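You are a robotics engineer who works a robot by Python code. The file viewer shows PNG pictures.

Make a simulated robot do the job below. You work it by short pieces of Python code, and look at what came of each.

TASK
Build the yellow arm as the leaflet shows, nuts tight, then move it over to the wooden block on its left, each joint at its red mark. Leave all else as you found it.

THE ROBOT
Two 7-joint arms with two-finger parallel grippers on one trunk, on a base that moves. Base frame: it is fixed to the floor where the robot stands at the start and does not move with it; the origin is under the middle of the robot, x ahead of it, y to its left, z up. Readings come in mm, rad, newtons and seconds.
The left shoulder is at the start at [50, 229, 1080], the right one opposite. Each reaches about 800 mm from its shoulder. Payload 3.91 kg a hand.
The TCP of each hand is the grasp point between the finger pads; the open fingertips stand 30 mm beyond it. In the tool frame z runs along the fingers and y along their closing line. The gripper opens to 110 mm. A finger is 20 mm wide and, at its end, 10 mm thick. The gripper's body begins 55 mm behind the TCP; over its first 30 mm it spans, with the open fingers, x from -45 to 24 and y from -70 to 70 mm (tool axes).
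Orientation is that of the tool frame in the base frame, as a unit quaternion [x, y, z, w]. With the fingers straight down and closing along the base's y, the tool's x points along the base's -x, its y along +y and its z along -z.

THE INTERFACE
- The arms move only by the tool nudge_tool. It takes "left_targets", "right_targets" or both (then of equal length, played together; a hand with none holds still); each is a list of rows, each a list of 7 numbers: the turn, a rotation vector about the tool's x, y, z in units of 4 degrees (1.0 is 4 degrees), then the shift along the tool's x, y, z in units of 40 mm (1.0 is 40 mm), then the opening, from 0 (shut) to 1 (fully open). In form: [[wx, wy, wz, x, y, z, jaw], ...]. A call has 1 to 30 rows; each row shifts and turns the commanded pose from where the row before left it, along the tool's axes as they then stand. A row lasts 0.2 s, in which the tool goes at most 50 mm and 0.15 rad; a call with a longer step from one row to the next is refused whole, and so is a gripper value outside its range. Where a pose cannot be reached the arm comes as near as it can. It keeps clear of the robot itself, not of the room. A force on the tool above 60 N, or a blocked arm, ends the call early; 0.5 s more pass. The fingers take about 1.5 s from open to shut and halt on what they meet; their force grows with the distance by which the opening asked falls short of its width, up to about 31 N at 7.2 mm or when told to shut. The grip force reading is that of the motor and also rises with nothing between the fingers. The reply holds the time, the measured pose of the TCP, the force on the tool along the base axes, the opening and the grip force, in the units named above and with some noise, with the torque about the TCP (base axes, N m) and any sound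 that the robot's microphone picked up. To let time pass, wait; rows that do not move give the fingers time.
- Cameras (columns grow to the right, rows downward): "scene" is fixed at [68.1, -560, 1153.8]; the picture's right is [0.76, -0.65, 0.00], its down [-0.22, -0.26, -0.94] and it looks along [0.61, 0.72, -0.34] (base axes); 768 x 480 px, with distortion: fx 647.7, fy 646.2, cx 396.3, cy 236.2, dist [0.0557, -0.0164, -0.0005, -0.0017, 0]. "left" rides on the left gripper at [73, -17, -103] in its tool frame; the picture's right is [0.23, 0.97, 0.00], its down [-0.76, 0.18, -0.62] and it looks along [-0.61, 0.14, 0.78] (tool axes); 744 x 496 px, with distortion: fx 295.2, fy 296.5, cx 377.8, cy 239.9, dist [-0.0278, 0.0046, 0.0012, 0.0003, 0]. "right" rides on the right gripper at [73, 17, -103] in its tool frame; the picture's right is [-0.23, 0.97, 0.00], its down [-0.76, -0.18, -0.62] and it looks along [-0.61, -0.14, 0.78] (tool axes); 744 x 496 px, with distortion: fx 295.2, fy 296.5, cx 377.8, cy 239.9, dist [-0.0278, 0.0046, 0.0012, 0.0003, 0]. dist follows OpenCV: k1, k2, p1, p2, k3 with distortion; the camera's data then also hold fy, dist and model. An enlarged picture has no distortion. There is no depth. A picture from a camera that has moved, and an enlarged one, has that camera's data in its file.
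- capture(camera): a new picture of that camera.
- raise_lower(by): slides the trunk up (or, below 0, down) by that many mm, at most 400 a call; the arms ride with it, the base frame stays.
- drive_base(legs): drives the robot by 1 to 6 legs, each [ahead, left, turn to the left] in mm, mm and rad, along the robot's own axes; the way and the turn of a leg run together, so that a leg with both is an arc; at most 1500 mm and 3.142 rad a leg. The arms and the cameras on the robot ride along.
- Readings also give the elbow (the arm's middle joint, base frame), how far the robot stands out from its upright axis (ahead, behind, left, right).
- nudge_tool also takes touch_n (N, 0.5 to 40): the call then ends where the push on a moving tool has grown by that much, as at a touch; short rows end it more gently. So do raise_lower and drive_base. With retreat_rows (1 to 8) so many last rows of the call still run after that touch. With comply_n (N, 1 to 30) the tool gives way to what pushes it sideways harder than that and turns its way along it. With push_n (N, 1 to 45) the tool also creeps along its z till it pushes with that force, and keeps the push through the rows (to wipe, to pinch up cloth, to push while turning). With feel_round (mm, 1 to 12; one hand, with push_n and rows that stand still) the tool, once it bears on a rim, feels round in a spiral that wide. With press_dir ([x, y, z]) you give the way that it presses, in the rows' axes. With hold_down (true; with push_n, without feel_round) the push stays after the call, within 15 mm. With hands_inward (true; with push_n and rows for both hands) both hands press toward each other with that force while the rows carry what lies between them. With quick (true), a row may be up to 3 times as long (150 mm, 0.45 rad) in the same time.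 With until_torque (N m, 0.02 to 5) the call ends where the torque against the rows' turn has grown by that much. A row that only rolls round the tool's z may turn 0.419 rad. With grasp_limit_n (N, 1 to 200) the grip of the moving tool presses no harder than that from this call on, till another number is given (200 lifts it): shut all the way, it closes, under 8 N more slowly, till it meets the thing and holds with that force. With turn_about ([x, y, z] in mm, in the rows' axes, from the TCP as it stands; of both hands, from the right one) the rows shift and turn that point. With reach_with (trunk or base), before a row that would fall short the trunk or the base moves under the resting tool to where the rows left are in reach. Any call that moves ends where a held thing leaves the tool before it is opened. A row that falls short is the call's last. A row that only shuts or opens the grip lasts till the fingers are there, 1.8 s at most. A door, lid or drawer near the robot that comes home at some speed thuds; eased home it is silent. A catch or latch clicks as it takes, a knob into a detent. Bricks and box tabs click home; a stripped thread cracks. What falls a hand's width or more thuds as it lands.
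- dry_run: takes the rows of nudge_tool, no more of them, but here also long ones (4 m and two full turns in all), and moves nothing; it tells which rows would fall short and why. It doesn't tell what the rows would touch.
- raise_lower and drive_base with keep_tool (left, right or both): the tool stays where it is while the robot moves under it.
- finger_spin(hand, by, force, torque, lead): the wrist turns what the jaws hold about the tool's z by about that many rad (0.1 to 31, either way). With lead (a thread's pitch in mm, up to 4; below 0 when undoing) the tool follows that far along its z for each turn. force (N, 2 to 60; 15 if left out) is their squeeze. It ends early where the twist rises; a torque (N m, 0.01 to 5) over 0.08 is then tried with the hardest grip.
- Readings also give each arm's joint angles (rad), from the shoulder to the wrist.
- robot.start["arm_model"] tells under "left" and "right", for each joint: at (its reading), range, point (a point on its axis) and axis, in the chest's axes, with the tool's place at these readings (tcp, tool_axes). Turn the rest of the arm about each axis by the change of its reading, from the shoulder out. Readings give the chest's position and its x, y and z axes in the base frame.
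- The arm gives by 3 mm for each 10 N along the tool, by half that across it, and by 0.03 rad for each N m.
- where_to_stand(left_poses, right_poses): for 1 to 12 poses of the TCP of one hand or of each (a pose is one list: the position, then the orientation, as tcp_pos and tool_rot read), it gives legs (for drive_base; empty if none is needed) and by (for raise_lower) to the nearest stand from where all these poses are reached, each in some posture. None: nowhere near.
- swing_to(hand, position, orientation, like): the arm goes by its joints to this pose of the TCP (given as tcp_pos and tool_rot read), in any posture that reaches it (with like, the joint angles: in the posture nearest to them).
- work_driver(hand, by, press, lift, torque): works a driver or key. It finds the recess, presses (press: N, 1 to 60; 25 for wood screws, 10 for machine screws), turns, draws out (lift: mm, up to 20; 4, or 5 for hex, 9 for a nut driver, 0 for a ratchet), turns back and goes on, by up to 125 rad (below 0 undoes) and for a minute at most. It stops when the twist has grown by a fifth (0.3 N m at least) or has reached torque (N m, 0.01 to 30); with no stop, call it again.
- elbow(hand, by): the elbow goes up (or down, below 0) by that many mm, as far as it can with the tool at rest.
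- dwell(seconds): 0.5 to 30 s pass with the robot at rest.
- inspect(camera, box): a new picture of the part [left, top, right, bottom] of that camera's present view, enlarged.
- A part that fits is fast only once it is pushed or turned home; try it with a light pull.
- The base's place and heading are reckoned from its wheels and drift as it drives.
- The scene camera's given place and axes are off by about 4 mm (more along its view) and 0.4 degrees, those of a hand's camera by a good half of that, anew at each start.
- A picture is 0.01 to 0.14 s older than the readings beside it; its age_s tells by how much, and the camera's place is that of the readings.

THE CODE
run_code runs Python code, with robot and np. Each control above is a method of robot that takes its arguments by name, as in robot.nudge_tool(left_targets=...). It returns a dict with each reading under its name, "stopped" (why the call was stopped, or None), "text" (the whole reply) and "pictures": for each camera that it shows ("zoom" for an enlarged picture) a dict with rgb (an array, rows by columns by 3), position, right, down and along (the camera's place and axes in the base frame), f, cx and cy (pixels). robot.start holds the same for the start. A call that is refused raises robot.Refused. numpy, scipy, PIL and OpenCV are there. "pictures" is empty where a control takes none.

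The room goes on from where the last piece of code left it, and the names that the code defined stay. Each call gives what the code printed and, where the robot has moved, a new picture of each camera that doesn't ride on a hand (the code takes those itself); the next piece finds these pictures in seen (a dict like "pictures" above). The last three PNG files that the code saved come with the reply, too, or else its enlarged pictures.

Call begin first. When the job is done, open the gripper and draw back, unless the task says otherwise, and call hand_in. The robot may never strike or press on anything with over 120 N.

Request:
begin()

```text
The code runs in /workdir/runs/start0.
t: 0.0
left_tcp_pos: [461.9, 136.0, 982.0]
left_tool_rot: [0.0, 1.0, 0.0, 0.0]
left_contact_force: [0.6, 0.6, 0.4]
left_wrist_torque: [0.03, -0.01, 0.0]
left_grip_width: 109.7
left_finger_force: 0.1
left_joint angles: [1.665, 0.606, -1.405, 1.703, -1.463, 1.777, -2.025]
left_elbow: [315.2, 391.0, 1110.7]
right_tcp_pos: [412.7, -277.7, 1014.7]
right_tool_rot: [0.0, 1.0, 0.0, 0.0]
right_contact_force: [-0.4, 0.1, -0.3]
right_wrist_torque: [0.01, 0.01, -0.06]
right_grip_width: 110.1
right_finger_force: 0.1
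right_joint angles: [-0.506, 2.33, 0.595, 1.902, -0.962, 1.328, -2.475]
right_elbow: [173.9, -445.8, 1266.1]
trunk travel left (down, up): [-300.0, 203.0]
robot x, y, heading: [-0.9, 2.6, -0.002]
stands out: [507.0, 295.0, 454.0, 521.0]
chest position: [0.2, -0.1, 1079.2]
chest axes: [[1.0, 0.0, 0.0], [0.0, 1.0, 0.0], [0.0, 0.0, 1.0]]
at 0 s; pictures: scene
```

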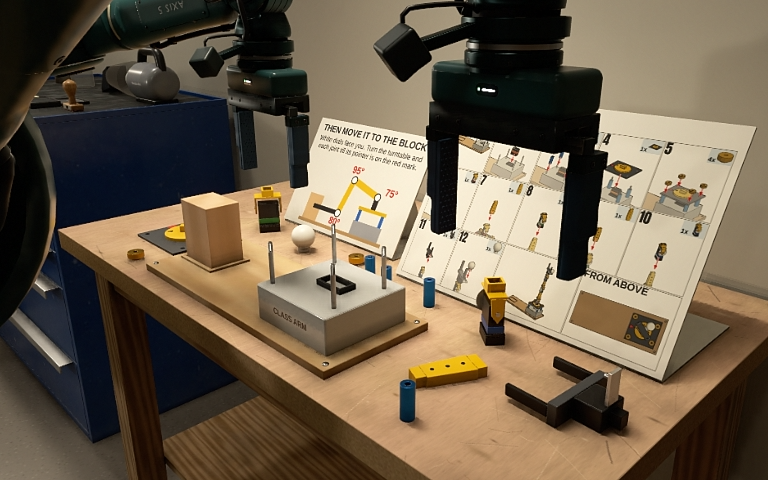

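```python
import numpy as np, cv2, os
from PIL import Image
print(robot.start.keys())
print({k:v for k,v in robot.start.items() if k not in ('pictures','text')})
for c in ['left','right']:
    r=robot.capture(camera=c)
    p=r['pictures'][c]
    print({k:v for k,v in p.items() if k!='rgb'})
    Image.fromarray(p['rgb']).save(f'{c}.png')
print(os.listdir('.'))
```

```text
dict_keys(['stopped', 'text', 't', 'left_tcp_pos', 'left_tool_rot', 'left_contact_force', 'left_wrist_torque', 'left_grip_width', 'left_finger_force', 'left_joint angles', 'left_elbow', 'right_tcp_pos', 'right_tool_rot', 'right_contact_force', 'right_wrist_torque', 'right_grip_width', 'right_finger_force', 'right_joint angles', 'right_elbow', 'trunk travel left (down, up)', 'robot x, y, heading', 'stands out', 'chest position', 'chest axes', 'pictures', 'arm_model'])
{'stopped': None, 't': 0.0, 'left_tcp_pos': [461.9, 136.0, 982.0], 'left_tool_rot': [0.0, 1.0, 0.0, 0.0], 'left_contact_force': [0.6, 0.6, 0.4], 'left_wrist_torque': [0.03, -0.01, 0.0], 'left_grip_width': 109.7, 'left_finger_force': 0.1, 'left_joint angles': [1.665, 0.606, -1.405, 1.703, -1.463, 1.777, -2.025], 'left_elbow': [315.2, 391.0, 1110.7], 'right_tcp_pos': [412.7, -277.7, 1014.7], 'right_tool_rot': [0.0, 1.0, 0.0, 0.0], 'right_contact_force': [-0.4, 0.1, -0.3], 'right_wrist_torque': [0.01, 0.01, -0.06], 'right_grip_width': 110.1, 'right_finger_force': 0.1, 'right_joint angles': [-0.506, 2.33, 0.595, 1.902, -0.962, 1.328, -2.475], 'right_elbow': [173.9, -445.8, 1266.1], 'trunk travel left (down, up)': [-300.0, 203.0], 'robot x, y, heading': [-0.9, 2.6, -0.002], 'stands out': [507.0, 295.0, 454.0, 521.0], 'chest position': [0.2, -0.1, 1079.2], 'chest axes': [[1.0, 0.0, 0.0], [0.0, 1.0, 0.0], [0.0, 0.0, 1.0]], 'arm_model': {'left': {'at':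 [1.6647, 0.60493, -1.40499, 1.70292, -1.46311, 1.77709, -2.02545], 'range': [[-1.15192, 2.96706], [-0.40143, 2.56563], [-2.56563, 2.56563], [0.03491, 2.51327], [-2.86234, 2.86234], [-2.00713, 2.00713], [-3.00197, 3.00197]], 'point': [[50.0, 164.6, 0.0], [50.0, 229.0, 0.0], [126.2, 281.9, 7.2], [314.7, 389.1, 28.2], [373.7, 313.8, 50.0], [461.5, 134.4, 91.8], [461.5, 134.4, 36.8]], 'axis': [[0.0, -1.0, 0.0], [-0.0937, 0.0, 0.9956], [-0.819, -0.5686, -0.0771], [0.1859, -0.1357, -0.9731], [-0.4302, 0.8792, -0.2048], [0.8982, 0.4395, -0.0002], [0.0002, 0.0, 1.0]], 'slides': [False, False, False, False, False, False, False], 'tcp': [461.4, 134.4, -98.2], 'tool_axes': [[-1.0, -0.0004, 0.0002], [-0.0004, 1.0, 0.0], [-0.0002, 0.0, -1.0]]}, 'right': {'at': [-0.50527, 2.32967, 0.59463, 1.90258, -0.9622, 1.3282, -2.47488], 'range': [[-1.15192, 2.96706], [-0.40143, 2.56563], [-2.56563, 2.56563], [0.03491, 2.51327], [-2.86234, 2.86234], [-2.00713, 2.00713], [-3.00197, 3.00197]], 'point': [[50.0, -164.6, 0.0], [50.0, -229.0, 0.0], [81.0, -296.5, 56.0], [171.7, -446.2, 185.8], [257.2, -399.8, 173.9], [412.9, -277.2, 125.2], [412.9, -277.1, 70.2]], 'axis': [[0.0, -1.0, 0.0], [-0.875, 0.0, 0.4841], [0.3331, -0.7256, 0.6021], [-0.1993, 0.57, 0.7971], [0.7629, 0.6008, -0.2389], [-0.6186, 0.7857, 0.0007], [0.0007, 0.0014, -1.0]], 'slides': [False, False, False, False, False, False, False], 'tcp': [413.0, -276.9, -64.8], 'tool_axes': [[-1.0, -0.0002, -0.0007], [-0.0002, 1.0, 0.0014], [0.0007, 0.0014, -1.0]]}}}
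{'position': array([ 390.4,  118.1, 1083.8]), 'right': array([-0.2281,  0.9737,  0.0012]), 'down': array([0.7617, 0.1776, 0.6233]), 'along': array([ 0.6066,  0.1431, -0.7821]), 'f': 295.2, 'cx': 377.8, 'cy': 239.9, 'fy': 296.5, 'dist': array([-0.0278,  0.0046,  0.0012,  0.0003,  0.    ]), 'model': 'radial', 'age_s': 0.043}
{'position': array([ 340.4, -261.3, 1118.5]), 'right': array([2.269e-01, 9.739e-01, 4.000e-04]), 'down': array([ 0.7614, -0.1777,  0.6235]), 'along': array([ 0.6073, -0.1412, -0.7818]), 'f': 295.2, 'cx': 377.8, 'cy': 239.9, 'fy': 296.5, 'dist': array([-0.0278,  0.0046,  0.0012,  0.0003,  0.    ]), 'model': 'radial', 'age_s': 0.036}
['now.json', '.link', '.new', '.mark', '.shown', 'printed.txt', 'left.png', 'pics', 'right.png']
at 0 s; pictures: left.png, right.png
```

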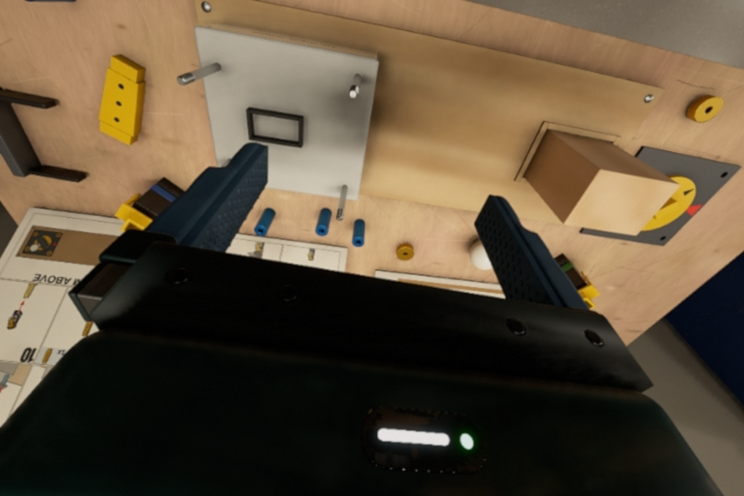

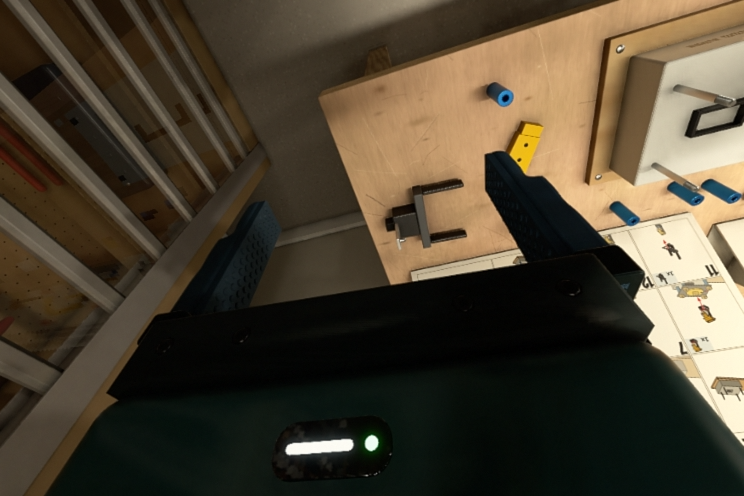

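```python
def zoom(cam, box, name=None):
    r=robot.inspect(camera=cam, box=[int(b) for b in box])
    p=r['pictures']['zoom']
    if name: Image.fromarray(p['rgb']).save(name+'.png')
    return p
p=zoom('scene',[280,110,440,260],'a')
print({k:v for k,v in p.items() if k!='rgb'}, p['rgb'].shape)
p=zoom('scene',[110,170,350,320],'b')
p=zoom('scene',[380,260,640,440],'c')
```

```text
{'position': array([  68.1, -560. , 1153.8]), 'right': array([ 0.7621, -0.6474,  0.    ]), 'down': array([-0.2175, -0.256 , -0.9419]), 'along': array([ 0.6098,  0.7179, -0.3359]), 'f': 2072.0, 'cx': 499.4, 'cy': 403.6, 'age_s': 0.045} (480, 768, 3)
at 0 s; pictures: a.png, b.png, c.png
```

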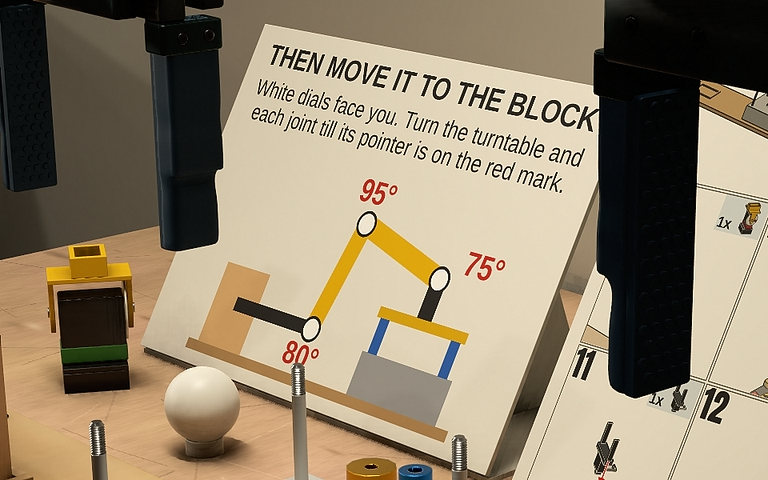

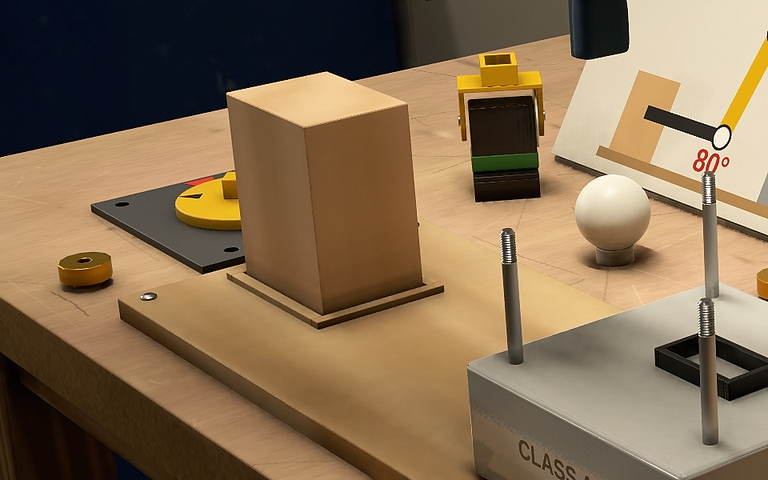

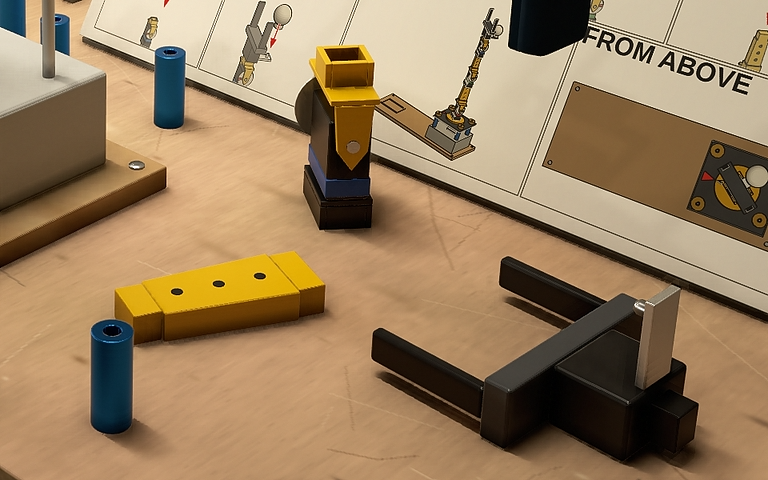

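```python
from scipy.spatial.transform import Rotation as Rot
import time, json
np.set_printoptions(precision=2, suppress=True, linewidth=160)
r=robot.capture(camera='scene')
print(r.keys()); print(r['text'])
print(open('now.json').read()[:600])
print(os.listdir('pics'))
```

```text
dict_keys(['stopped', 'text', 'taken', 'pictures'])
taken
{"scene": "pics/001_scene"}
['001_scene.png', '002_left.png', '004_zoom.png', '000_scene.png', '005_zoom.png', '000_left.json', '003_right.png', '000_left.png', '007_scene.png', '000_scene.json', '000_right.png', '002_left.json', '007_scene.json', '006_zoom.json', '006_zoom.png', '004_zoom.json', '003_right.json', '005_zoom.json', '001_scene.json', '000_right.json']
at 0 s; pictures: none, as the robot has not moved
```

```python
S=dict(robot.start)
JAW={'left':1.0,'right':1.0}
def upd(r):
    for k,v in r.items():
        if k not in('pictures',): S[k]=v
    return r
def P(h): return np.array(S[h+'_tcp_pos'],float)
def RM(h): return Rot.from_quat(S[h+'_tool_rot']).as_matrix()
def Rz(d): return Rot.from_euler('z',d,degrees=True).as_matrix()
def Ry(d): return Rot.from_euler('y',d,degrees=True).as_matrix()
def Rx(d): return Rot.from_euler('x',d,degrees=True).as_matrix()
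R0=np.diag([-1.,1,-1])
def st(h):
    R=RM(h)
    print(h,'t',S['t'],'pos',P(h),'x',R[:,0].round(3),'z',R[:,2].round(3),'F',S[h+'_contact_force'],'T',S[h+'_wrist_torque'],'w',S[h+'_grip_width'],'gf',S[h+'_finger_force'],'stop:',S.get('stopped'))
def rows_between(p0,Ra,p1,Rb,jaw,step=40,astep=0.13,nmin=1):
    rv=Rot.from_matrix(Ra.T@Rb).as_rotvec()
    n=max(nmin,int(np.ceil(np.linalg.norm(p1-p0)/step-1e-9)),int(np.ceil(np.linalg.norm(rv)/astep-1e-9)))
    rows=[];R=Ra.copy()
    for i in range(n):
        d=R.T@((p1-p0)/n)
        rows.append(list(np.degrees(rv/n)/4)+list(d/40)+[jaw])
        R=R@Rot.from_rotvec(rv/n).as_matrix()
    return [[float(x) for x in r] for r in rows]
def nudge(h,rows,**kw):
    r=None
    for i in range(0,len(rows),30):
        r=upd(robot.nudge_tool(**{h+'_targets':rows[i:i+30]},**kw))
        JAW[h]=rows[min(i+29,len(rows)-1)][6]
        if r['stopped']: break
    return r
def goto(h,p=None,R=None,jaw=None,step=40,astep=0.13,pr=True,**kw):
    p=P(h) if p is None else np.array(p,float)
    R=RM(h) if R is None else R
    jaw=JAW[h] if jaw is None else jaw
    r=nudge(h,rows_between(P(h),RM(h),p,R,jaw,step,astep),**kw)
    if pr: st(h)
    return r
def dry(h,p,R):
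    rv=Rot.from_matrix(RM(h).T@R).as_rotvec()
    rows=rows_between(P(h),RM(h),np.array(p,float),R,JAW[h],step=100,astep=0.4)
    r=robot.dry_run(**{h+'_targets':rows})
    print(r['text']); return r
r=goto('right',[330,-380,1200],R0)
print(r['text'])
print(r['pictures'].keys())
```

```text
right t 1.7 pos [ 327.3 -379.3 1200.3] x [-1. -0. -0.] z [ 0.  0. -1.] F [-0.2, -0.4, -0.4] T [-0.05, 0.01, 0.0] w 110.1 gf 0.1 stop: None
t: 1.7
left_tcp_pos: [462.0, 136.1, 981.9]
left_tool_rot: [0.0, 1.0, 0.0, 0.0]
left_contact_force: [-0.3, 0.3, -0.2]
left_wrist_torque: [0.01, 0.01, 0.01]
left_grip_width: 109.7
left_finger_force: 0.1
left_joint angles: [1.665, 0.606, -1.405, 1.703, -1.463, 1.777, -2.026]
left_elbow: [315.2, 391.0, 1110.7]
right_tcp_pos: [327.3, -379.3, 1200.3]
right_tool_rot: [-0.001, 1.0, 0.001, 0.001]
right_contact_force: [-0.2, -0.4, -0.4]
right_wrist_torque: [-0.05, 0.01, 0.0]
right_grip_width: 110.1
right_finger_force: 0.1
right_joint angles: [-0.037, 2.169, 0.593, 1.651, -0.866, 1.962, -2.717]
right_elbow: [72.2, -479.8, 1263.9]
right joints allow a turn about the tool's z of: [5.934, -0.349]
trunk travel left (down, up): [-300.0, 203.0]
robot x, y, heading: [-0.9, 2.6, -0.002]
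stands out: [507.0, 295.0, 454.0, 550.0]
chest position: [0.2, -0.1, 1079.2]
chest axes: [[1.0, 0.0, -0.0001], [0.0, 1.0, -0.0001], [0.0001, 0.0001, 1.0]]
dict_keys([])
at 2 s; pictures: scene
```

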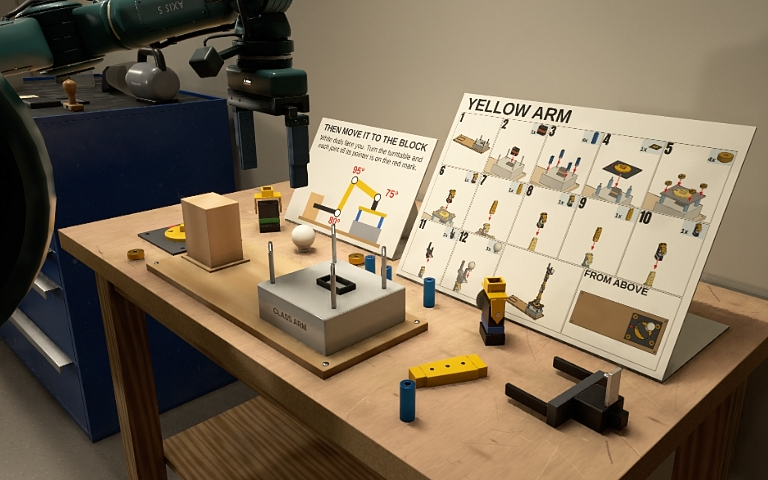

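```python
p=zoom('scene',[430,105,560,186],'a')
p=zoom('scene',[520,115,660,205],'b')
p=zoom('scene',[600,135,740,225],'c')
```

```text
at 2 s; pictures: a.png, b.png, c.png
```

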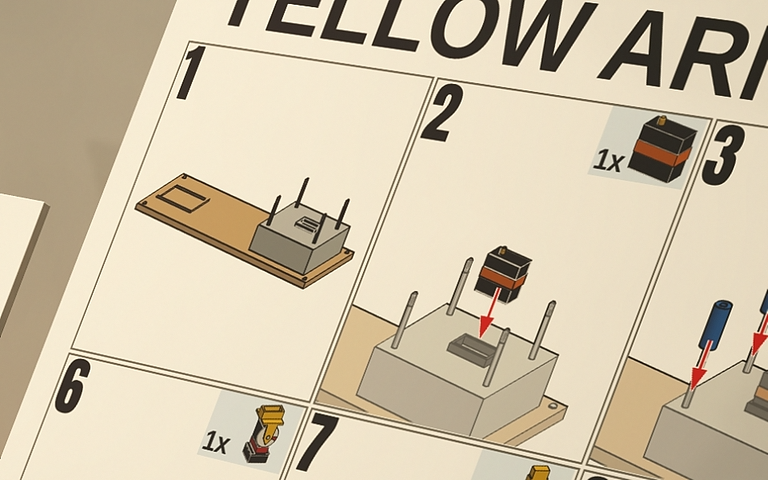

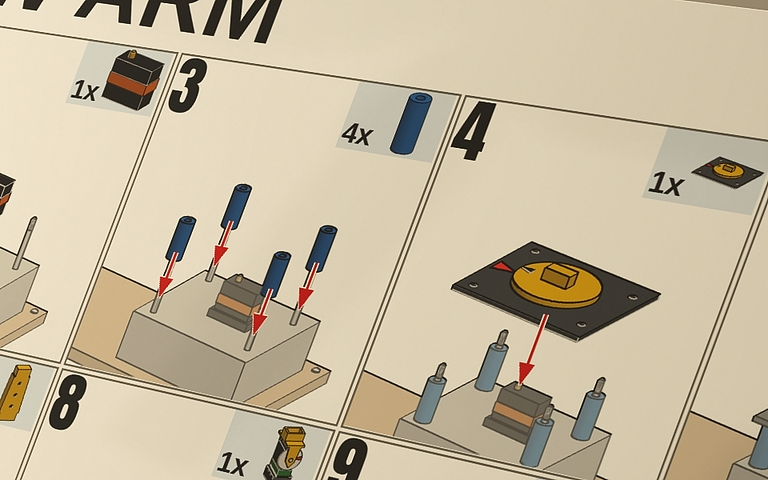

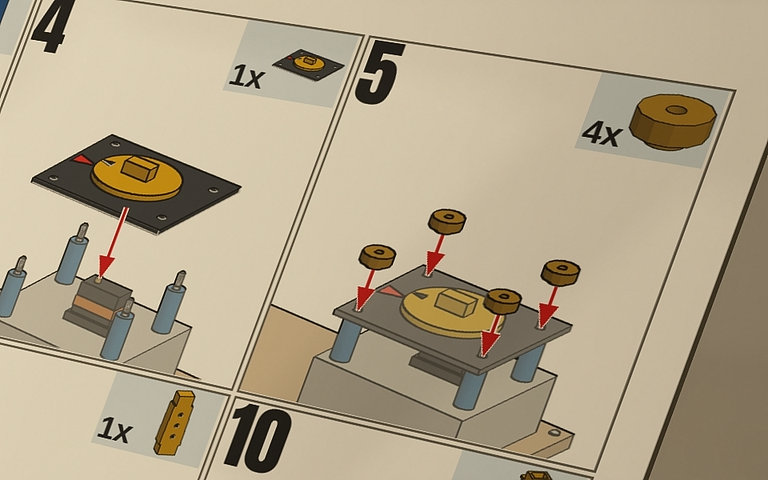

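```python
p=zoom('scene',[405,160,535,241],'a')
p=zoom('scene',[490,180,630,268],'b')
p=zoom('scene',[575,200,725,294],'c')
```

```text
at 2 s; pictures: a.png, b.png, c.png
```

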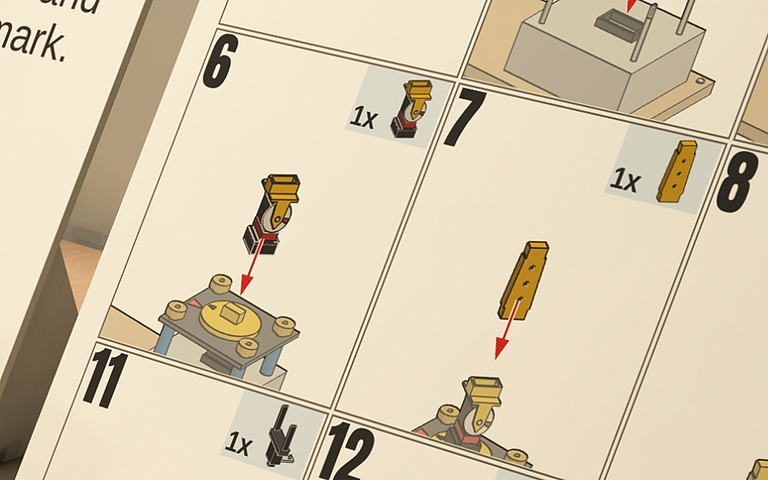

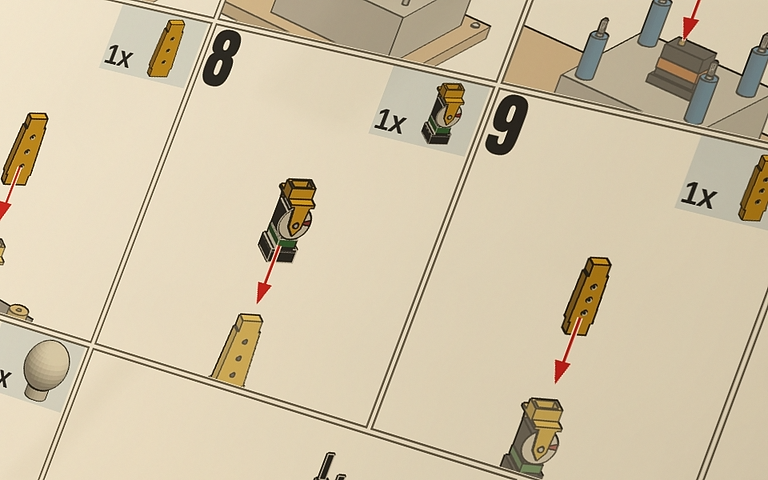

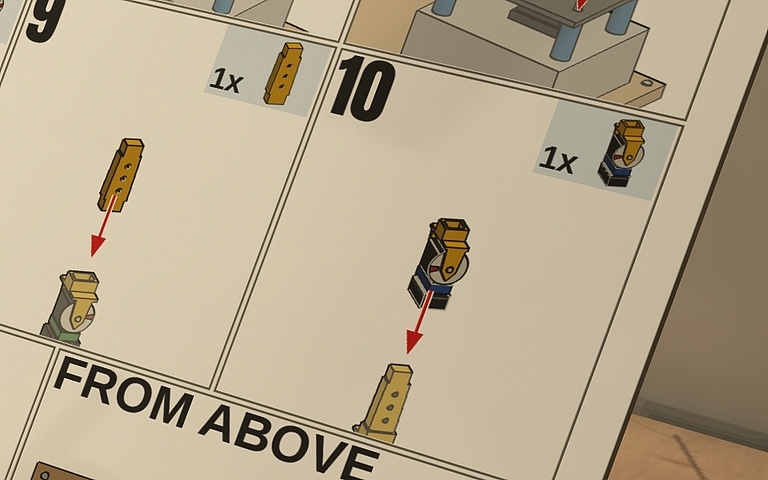

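```python
p=zoom('scene',[390,210,520,295],'a')
p=zoom('scene',[470,245,600,330],'b')
p=zoom('scene',[555,270,695,360],'c')
```

```text
at 2 s; pictures: a.png, b.png, c.png
```

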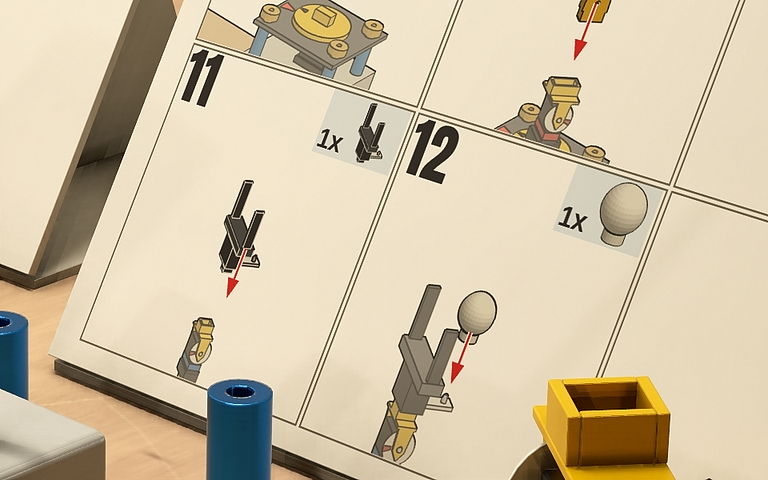

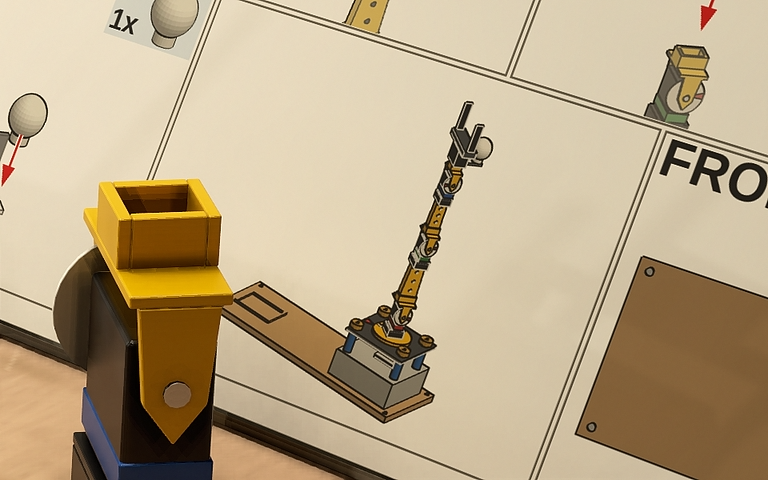

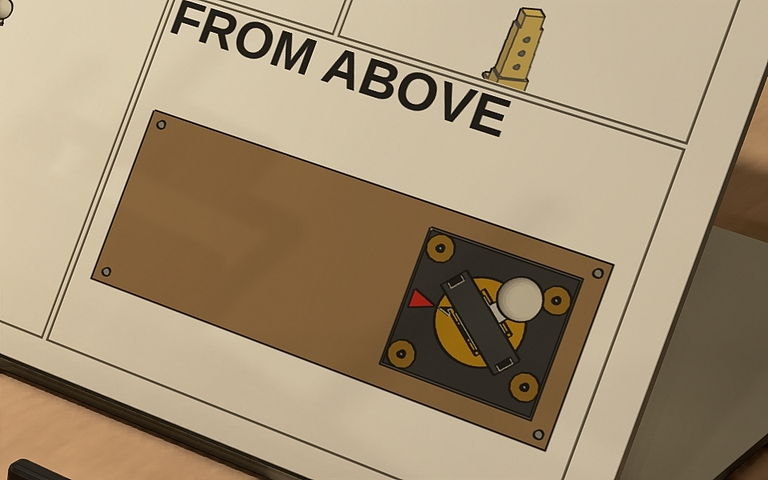

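```python
PIC={}
def cap(cam,name=None,save=True,flip=False):
    p=robot.capture(camera=cam)['pictures'][cam]
    if name:
        PIC[name]=p
        if save: Image.fromarray(p['rgb']).save(name+'.png')
    return p
def zoom(cam, box, name=None, save=True):
    r=robot.inspect(camera=cam, box=[int(b) for b in box])
    p=r['pictures']['zoom']
    if name:
        PIC[name]=p
        if save: Image.fromarray(p['rgb']).save(name+'.png')
    return p
def _pp(p): return PIC[p] if isinstance(p,str) else p
def Kd(p):
    K=np.array([[p['f'],0,p['cx']],[0,p.get('fy',p['f']),p['cy']],[0,0,1.]])
    d=np.array(p.get('dist',np.zeros(5)),float)
    return K,d
def CR(p):
    M=np.array([p['right'],p['down'],p['along']],float).T
    u,s,vt=np.linalg.svd(M); return u@vt
def ray(p,uv):
    p=_pp(p);K,d=Kd(p)
    x=cv2.undistortPointsIter(np.array([[uv]],float),K,d,None,None,(3,50,1e-9))[0,0]
    v=CR(p)@np.array([x[0],x[1],1.]); return np.array(p['position'],float),v/np.linalg.norm(v)
def proj(p,X):
    p=_pp(p);K,d=Kd(p)
    X=np.atleast_2d(np.array(X,float))
    Xc=(X-np.array(p['position']))@CR(p)
    uv=cv2.projectPoints(Xc,np.zeros(3),np.zeros(3),K,d)[0][:,0]
    return uv if len(uv)>1 else uv[0]
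def onz(p,uv,z):
    o,v=ray(p,uv); return o+v*(z-o[2])/v[2]
def onplane(p,uv,n,X0):
    o,v=ray(p,uv); n=np.array(n,float); return o+v*(n@(np.array(X0)-o))/(n@v)
def tri(*obs):
    A=np.zeros((3,3));b=np.zeros(3);rs=[]
    for p,uv in obs:
        o,v=ray(p,uv);M=np.eye(3)-np.outer(v,v);A+=M;b+=M@o;rs.append((o,M))
    X=np.linalg.solve(A,b)
    return X,np.array([np.linalg.norm(M@(X-o)) for o,M in rs])
cap('scene','s0',save=False); cap('left','l0',save=False); cap('right','r0',save=False)
print('screw FL',tri(('s0',(157,263)),('l0',(648,98))))
print('screw FR',tri(('s0',(325,364)),('l0',(207,7))))
print('stud FL',tri(('s0',(270,242)),('l0',(353,93))))
print('stud FR',tri(('s0',(333,264)),('l0',(181,79))))
print('nut',tri(('s0',(136,253)),('l0',(706,109))))
print('block top',tri(('s0',(205,211)),('l0',(600,170))))
zt=760
for uv in [(58,231),(772,305),(400,440),(662,380),(397,274),(285,222),(393,260)]: print(uv,onz('s0',uv,zt))
```

```text
screw FL (array([394.37, 394.61, 774.49]), array([1.01, 1.01]))
screw FR (array([420.93, -21.42, 773.3 ]), array([0.25, 0.25]))
stud FL (array([436.17, 113.02, 878.39]), array([0.35, 0.35]))
stud FR (array([453.14,   4.8 , 877.54]), array([0.74, 0.74]))
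nut (array([387.91, 464.59, 771.86]), array([1.55, 1.55]))
block top (array([446.53, 315.41, 867.62]), array([1.98, 1.98]))
(58, 231) [331.5  701.66 760.  ]
(772, 305) [ 994.43 -269.7   760.  ]
(400, 440) [ 408.56 -164.83  760.  ]
(662, 380) [ 699.62 -271.61  760.  ]
(397, 274) [670.29 147.22 760.  ]
(285, 222) [672.58 482.31 760.  ]
(393, 260) [703.44 196.3  760.  ]
at 2 s; pictures: none, as the robot has not moved
```

```python
goto('left',[462,136,1120],R0)
cap('left','l1')
goto('left',[430,480,1120],R0)
cap('left','l2')
goto('right',[450,-200,1120],R0)
cap('right','r1')
```

```text
left t 3.1 pos [ 461.9  133.6 1120.5] x [-1.  0.  0.] z [ 0.  0. -1.] F [0.3, 0.2, 0.1] T [0.0, 0.01, 0.02] w 109.7 gf 0.1 stop: None
left t 5.5 pos [ 430.3  481.3 1119.3] x [-1.  0. -0.] z [ 0. -0. -1.] F [0.6, 0.1, 0.4] T [0.02, -0.02, -0.02] w 109.7 gf 0.0 stop: None
right t 7.2 pos [ 451.1 -196.3 1122.7] x [-1.  0.  0.] z [-0. -0. -1.] F [-0.4, -0.2, -0.1] T [-0.01, 0.0, -0.01] w 110.1 gf 0.0 stop: None
at 7 s; pictures: scene, l1.png, l2.png, r1.png
```

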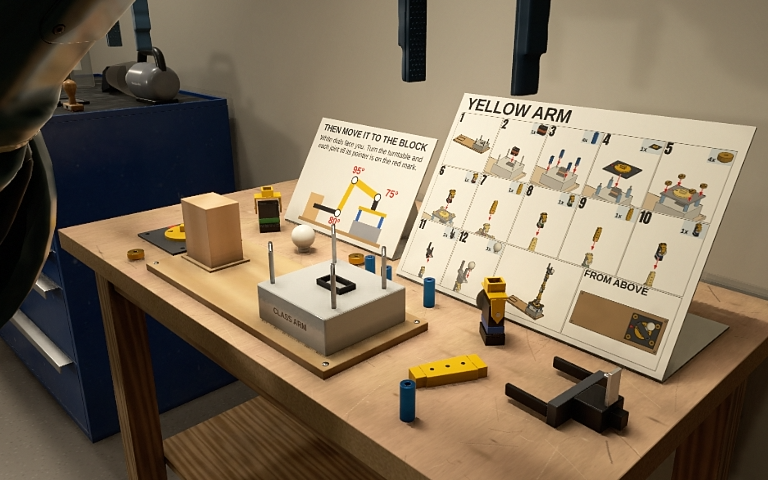

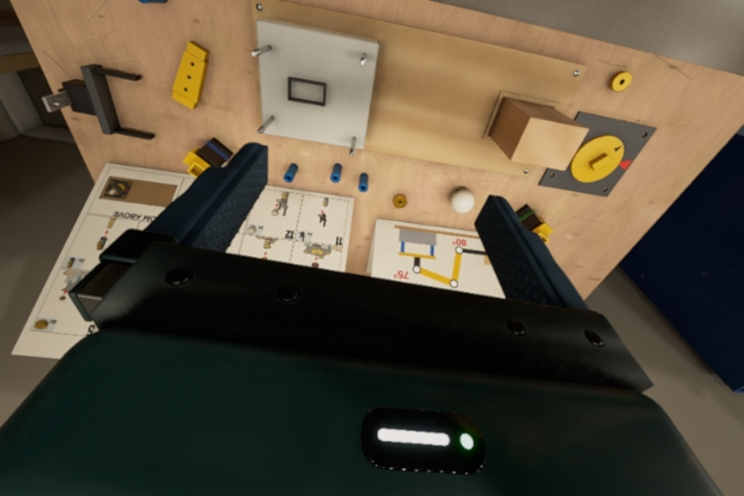

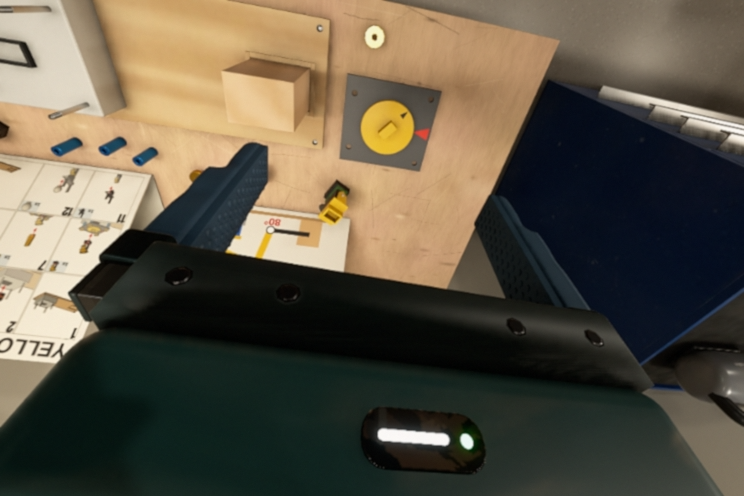

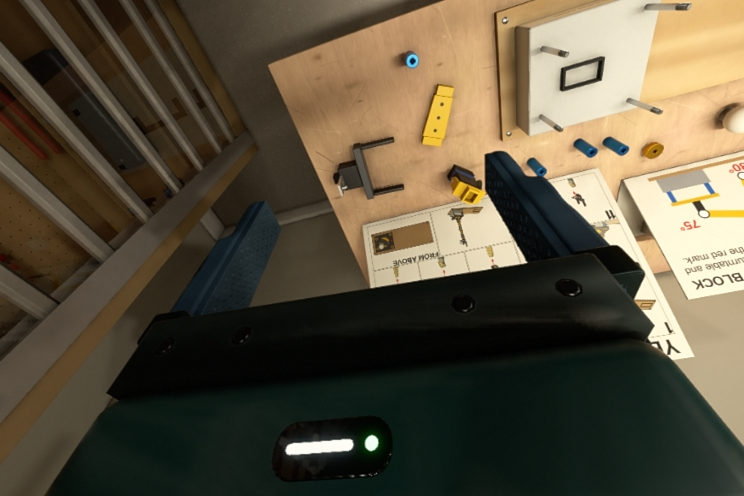

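```python
p=zoom('scene',[20,20,240,150],'a')
p=zoom('scene',[100,330,400,480],'b')
p=zoom('scene',[0,200,200,450],'c')
```

```text
at 7 s; pictures: a.png, b.png, c.png
```

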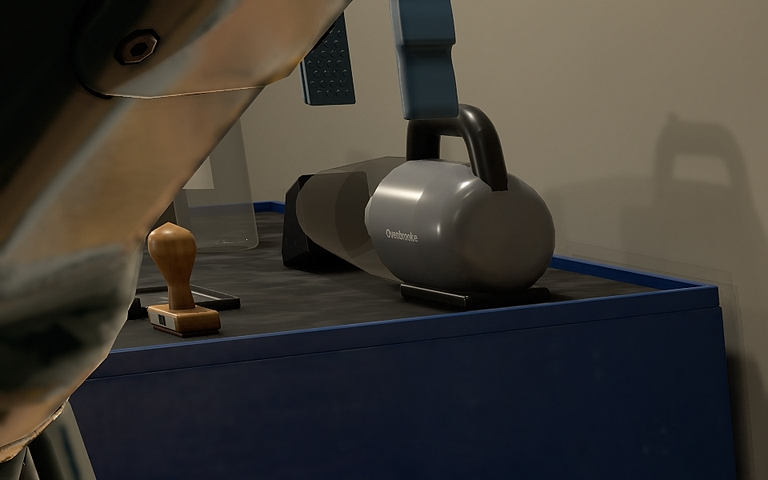

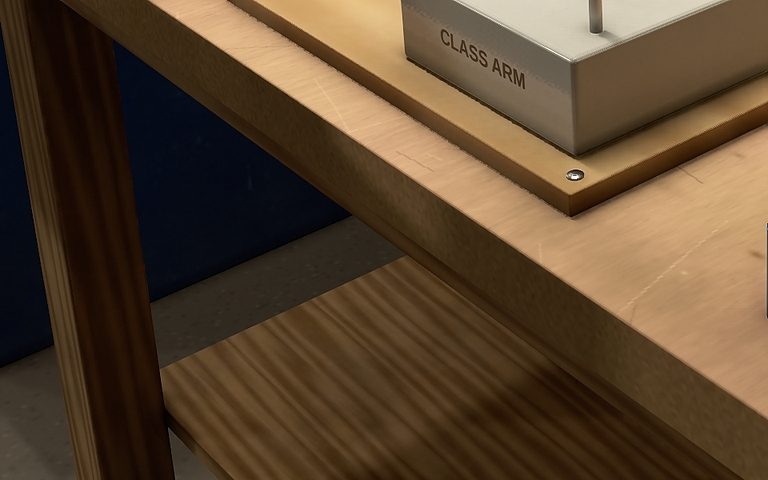

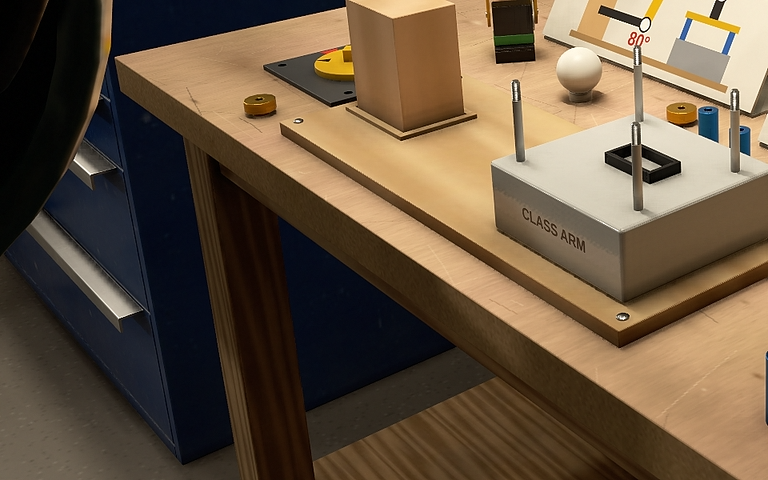

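```python
def ortho(p,z,xr,yr,s=2.0,grid=20,name=None):
    # picture up = +x, picture left = +y
    p=_pp(p)
    H=int((xr[1]-xr[0])*s);W=int((yr[1]-yr[0])*s)
    xs=xr[1]-(np.arange(H)+0.5)/s; ys=yr[1]-(np.arange(W)+0.5)/s
    X,Y=np.meshgrid(xs,ys,indexing='ij')
    Pw=np.stack([X,Y,np.full_like(X,z)],-1).reshape(-1,3)
    Xc=(Pw-np.array(p['position']))@CR(p)
    K,d=Kd(p)
    x=Xc[:,0]/Xc[:,2];y=Xc[:,1]/Xc[:,2];r2=x*x+y*y
    k=1+d[0]*r2+d[1]*r2*r2
    xd=x*k+2*d[2]*x*y+d[3]*(r2+2*x*x);yd=y*k+d[2]*(r2+2*y*y)+2*d[3]*x*y
    u=(K[0,0]*xd+K[0,2]);v=(K[1,1]*yd+K[1,2])
    u[Xc[:,2]<=0]=-1
    im=cv2.remap(p['rgb'],u.reshape(H,W).astype(np.float32),v.reshape(H,W).astype(np.float32),cv2.INTER_CUBIC)
    if grid:
        im=im.copy();ov=im.copy()
        for gx in np.arange(np.ceil(xr[0]/grid)*grid,xr[1],grid):
            rr=int(round((xr[1]-gx)*s-0.5));cv2.line(ov,(0,rr),(W,rr),(0,255,255),1)
        for gy in np.arange(np.ceil(yr[0]/grid)*grid,yr[1],grid):
            cc=int(round((yr[1]-gy)*s-0.5));cv2.line(ov,(cc,0),(cc,H),(0,255,255),1)
        im=cv2.addWeighted(im,0.72,ov,0.28,0)
        for gx in np.arange(np.ceil(xr[0]/grid)*grid,xr[1],grid):
            rr=int(round((xr[1]-gx)*s-0.5));cv2.putText(im,'%g'%gx,(0,rr-2),0,0.38,(255,0,0),1,cv2.LINE_AA)
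        for gy in np.arange(np.ceil(yr[0]/grid)*grid,yr[1],grid):
            cc=int(round((yr[1]-gy)*s-0.5));cv2.putText(im,'%g'%gy,(cc+1,10),0,0.38,(255,0,0),1,cv2.LINE_AA)
    if name: Image.fromarray(im).save(name+'.png')
    return im
print('big TL',tri(('s0',(465,93)),('r1',(694,357))))
print('big TR',tri(('s0',(756,126)),('l1',(12,353))))
print('big BR',tri(('s0',(662,380)),('l1',(108,165))))
print('big BL',tri(('s0',(397,274)),('l1',(353,198))))
print('small TR',tri(('s0',(437,139)),('r1',(689,298))))
print('table FL',tri(('s0',(58,231)),('l2',(559,41))))
ortho('l1',760,(300,1000),(-450,750),1.0,50,'a');
ortho('l2',760,(300,1000),(-450,750),1.0,50,'b');
ortho('r1',760,(300,1000),(-450,750),1.0,50,'c');
```

```text
big TL (array([ 800.75,  135.06, 1029.43]), array([4.29, 4.29]))
big TR (array([ 830.98, -268.54, 1025.75]), array([0.56, 0.56]))
big BR (array([ 686.77, -277.9 ,  768.73]), array([0.66, 0.66]))
big BL (array([658.58, 133.22, 767.84]), array([0.19, 0.19]))
small TR (array([789.66, 182.64, 952.45]), array([3.92, 3.92]))
table FL (array([333.8 , 704.49, 758.68]), array([1.69, 1.69]))
at 7 s; pictures: a.png, b.png, c.png
```

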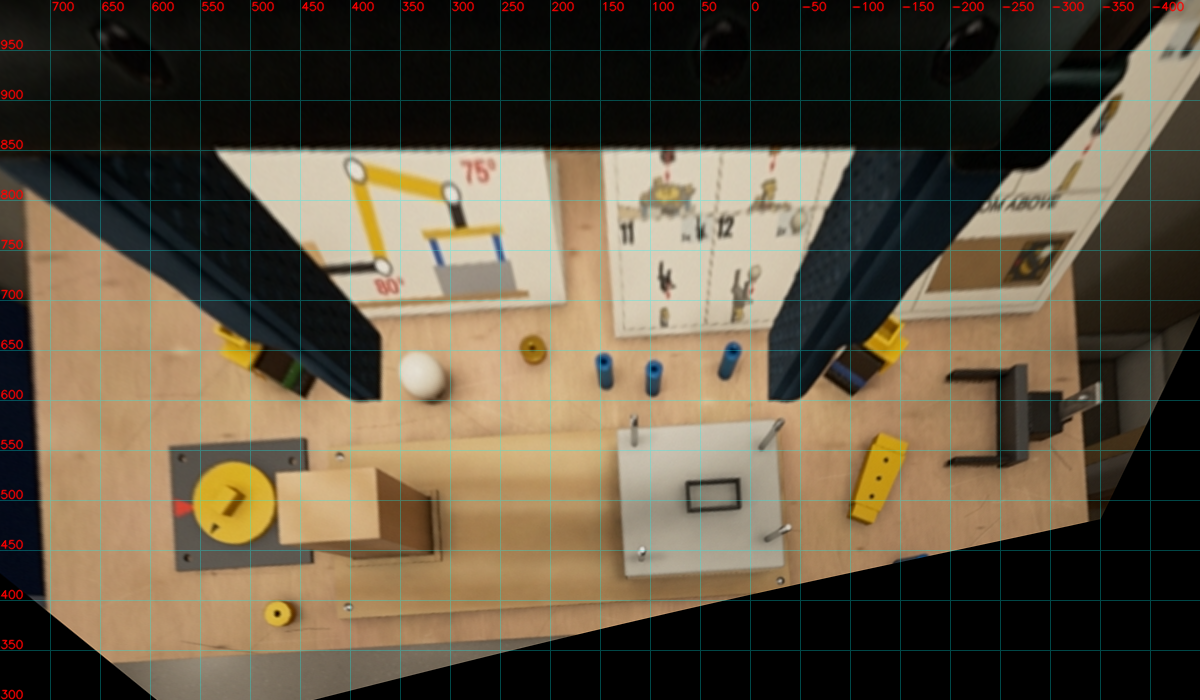

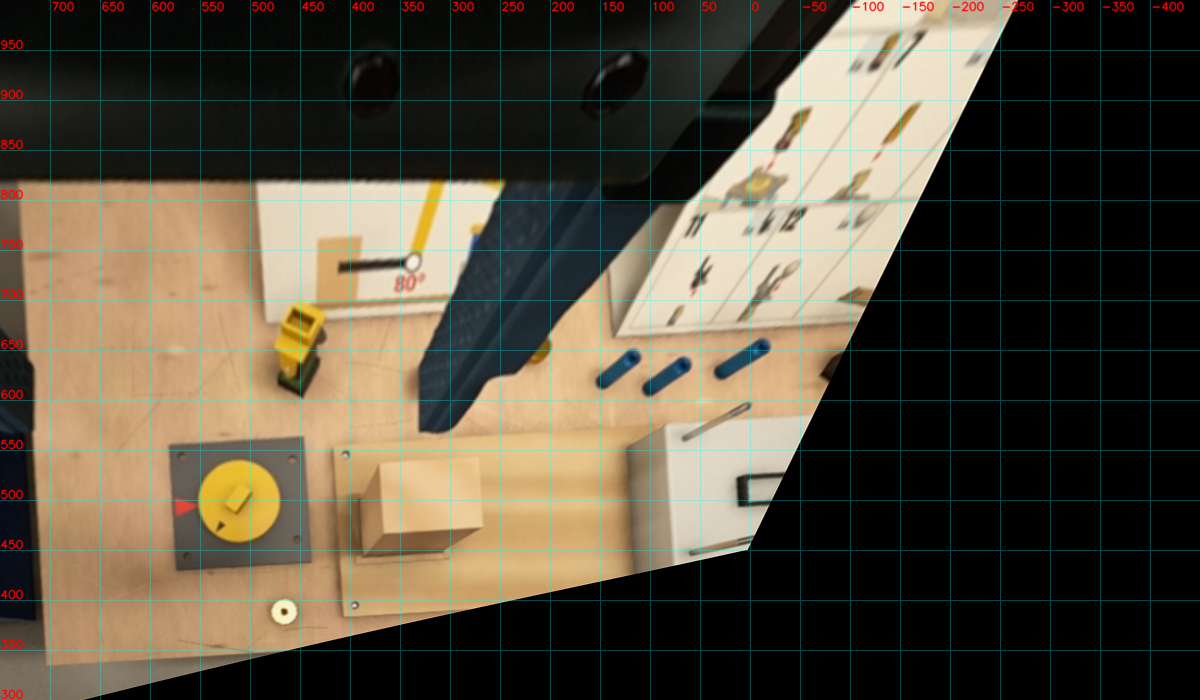

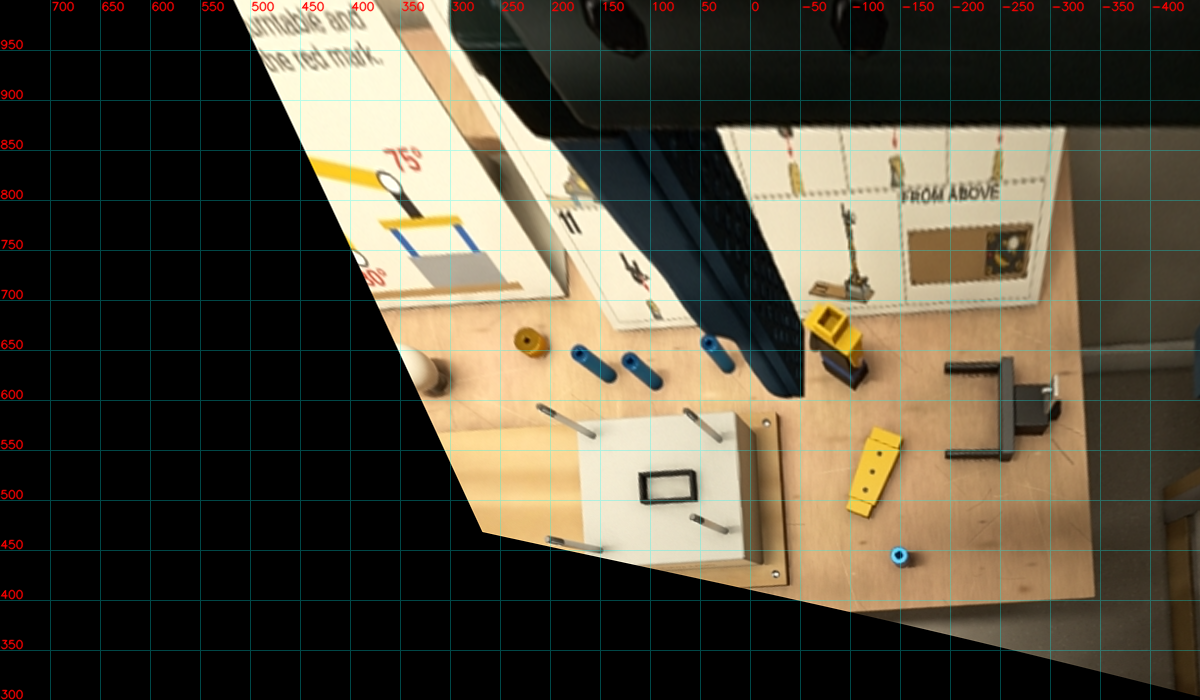

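```python
dry('left',[720,500,1150],Rz(-50)@Ry(-15)@R0)
dry('left',[740,200,1200],Ry(-5)@R0)
dry('right',[720,-380,1150],Rz(50)@Ry(-15)@R0)
print((Ry(-15)@R0)[:,2])
```

```text
left hand would fall short: row 1, 2, 3 (row 1: joint 6, 7 at its end (1 is at the shoulder); short by 91.0 mm and 0.297 rad; no clear posture reaches the last pose from here; it does with the base 200.0 mm ahead and 0.0 to the left and the trunk moved by 150.0; with reach_with the robot looks for a place from which the rows are in reach)
left hand would fall short: row 3, 4, 5 (row 3: joint 6, 7 at its end (1 is at the shoulder); short by 60.0 mm and 0.0 rad; no clear posture reaches the last pose from here; it does with the base 200.0 mm ahead and 0.0 to the left; with reach_with the robot looks for a place from which the rows are in reach)
right hand would fall short: row 2, 3, 4 (row 2: joint 2, 7 at its end (1 is at the shoulder); short by 35.0 mm and 0.105 rad; no clear posture reaches the last pose from here; it does with the base 200.0 mm ahead and 0.0 to the left; with reach_with the robot looks for a place from which the rows are in reach)
[ 0.26  0.   -0.97]
at 7 s; pictures: scene
```

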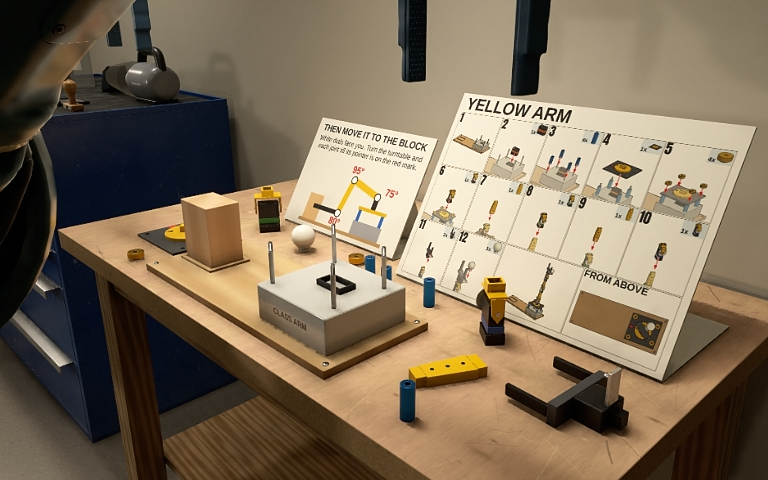

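```python
AM=robot.start['arm_model']
def fk(h,q,full=False):
    m=AM[h];R=np.eye(3);t=np.zeros(3);pts=[];axs=[]
    for i in range(7):
        a=np.array(m['axis'][i],float);a/=np.linalg.norm(a);p=np.array(m['point'][i],float)
        pts.append(R@p+t);axs.append(R@a)
        Ri=Rot.from_rotvec(a*(q[i]-m['at'][i])).as_matrix()
        t=t+R@(p-Ri@p);R=R@Ri
    C=np.array(S['chest axes'],float).T;c=np.array(S['chest position'],float)
    T=np.array(m['tool_axes'],float).T
    pos=C@(R@np.array(m['tcp'])+t)+c;Rt=C@R@T
    if full: return pos,Rt,[C@p+c for p in pts],[C@a for a in axs]
    return pos,Rt
def Q(h): return np.array(S[h+'_joint angles'],float)
for h in ['left','right']:
    print(fk(h,Q(h)),P(h))
def ik(h,p,R,q0,it=80,dz=0):
    lo,hi=np.array(AM[h]['range']).T;q=np.clip(np.array(q0,float),lo,hi);p=np.array(p,float)-[0,0,dz]
    mid=(lo+hi)/2;half=(hi-lo)/2
    for k in range(it):
        pos,Rt,pts,axs=fk(h,q,True)
        e=np.r_[(p-pos)/300,Rot.from_matrix(R@Rt.T).as_rotvec()]
        J=np.array([np.r_[np.cross(a,pos-pp)/300,a] for a,pp in zip(axs,pts)]).T
        Ji=J.T@np.linalg.inv(J@J.T+1e-3*np.eye(6))
        g=-((q-mid)/half)**5/half*0.5
        dq=Ji@e+(np.eye(7)-np.linalg.pinv(J)@J)@g*(k<it-12)
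        dq*=min(1,0.4/np.abs(dq).max()) if np.abs(dq).max()>0 else 1
        q=np.clip(q+dq,lo,hi)
    pos,Rt=fk(h,q)
    err=np.linalg.norm(p-pos)+300*np.linalg.norm(Rot.from_matrix(R@Rt.T).as_rotvec())
    return q,err,np.minimum(q-lo,hi-q).min()
def iks(h,p,R,n=10,dz=0,pr=True):
    lo,hi=np.array(AM[h]['range']).T;rng=np.random.default_rng(0);out=[]
    for i in range(n):
        q,e,m=ik(h,p,R,Q(h) if i==0 else rng.uniform(lo,hi),50,dz)
        if e<2 and not any(np.abs(q-o[0]).max()<0.3 for o in out): out.append((q,m))
    if pr:
        for q,m in out: print('  ',q,'margin %.2f'%m,'elbow',fk(h,q,True)[2][3]+[0,0,dz])
        if not out: print('   none')
    return out
def swing(h,p,R,like=None):
    kw={} if like is None else {'like':[float(x) for x in like]}
    r=upd(robot.swing_to(hand=h,position=[float(x) for x in p],orientation=[float(x) for x in Rot.from_matrix(R).as_quat()],**kw))
    st(h);print('  q',Q(h));return r
t=time.time()
iks('left',[400,550,1250],Rz(70)@Ry(-35)@R0)
iks('left',[780,560,1100],Rz(-70)@Ry(-15)@R0)
iks('right',[400,-450,1200],Rz(-70)@Ry(-35)@R0)
print(time.time()-t)
```

```text
(array([ 429.62,  481.53, 1119.08]), array([[-1.,  0.,  0.],
       [ 0.,  1.,  0.],
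       [-0.,  0., -1.]])) [ 430.3  481.4 1119.1]
(array([ 451.83, -196.92, 1123.77]), array([[-1.,  0., -0.],
       [ 0.,  1., -0.],
       [ 0., -0., -1.]])) [ 451.1 -196.3 1122.7]
   [ 2.01 -0.11  1.02  1.35 -1.8  -1.61 -0.22] margin 0.29 elbow [ 326.06  212.59 1221.65]
   [-0.07  2.31  0.37  1.35 -1.45  1.7  -1.99] margin 0.26 elbow [  84.52  453.99 1291.57]
   none
   [-0.08  2.32  0.45  1.7  -1.39  1.72 -1.62] margin 0.24 elbow [  86.01 -448.8  1295.72]
   [ 1.66 -0.27  0.69  1.7  -1.64 -1.86 -0.25] margin 0.13 elbow [ 349.65 -157.69 1122.86]
1.8758010864257812
at 7 s; pictures: none, as the robot has not moved
```

```python
swing('right',[380,-400,1230],Rz(-70)@Ry(-30)@R0,[-0.08,2.32,0.45,1.7,-1.39,1.72,-1.62])
p=cap('right','a',save=False);Image.fromarray(p['rgb'][::-1,::-1]).save('a.png')
swing('left',[380,500,1250],Rz(70)@Ry(-30)@R0,[-0.07,2.31,0.37,1.35,-1.45,1.7,-1.99])
p=cap('left','b',save=False);Image.fromarray(p['rgb'][::-1,::-1]).save('b.png')
```

```text
right t 8.9 pos [ 380.3 -400.9 1230.5] x [-0.29  0.82 -0.5 ] z [ 0.17 -0.47 -0.87] F [1.1, -0.8, 1.1] T [0.03, 0.02, -0.02] w 110.1 gf 0.0 stop: None
  q [-0.07  2.4   0.54  1.66 -1.21  1.82 -1.58]
left t 13.8 pos [ 380.5  500.9 1249.3] x [-0.29 -0.82 -0.49] z [ 0.17  0.47 -0.87] F [0.3, 0.2, -0.6] T [0.01, -0.01, -0.01] w 109.7 gf 0.0 stop: None
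  q [-0.02  2.34  0.39  1.44 -1.32  1.79 -1.89]
at 14 s; pictures: scene, a.png, b.png
```

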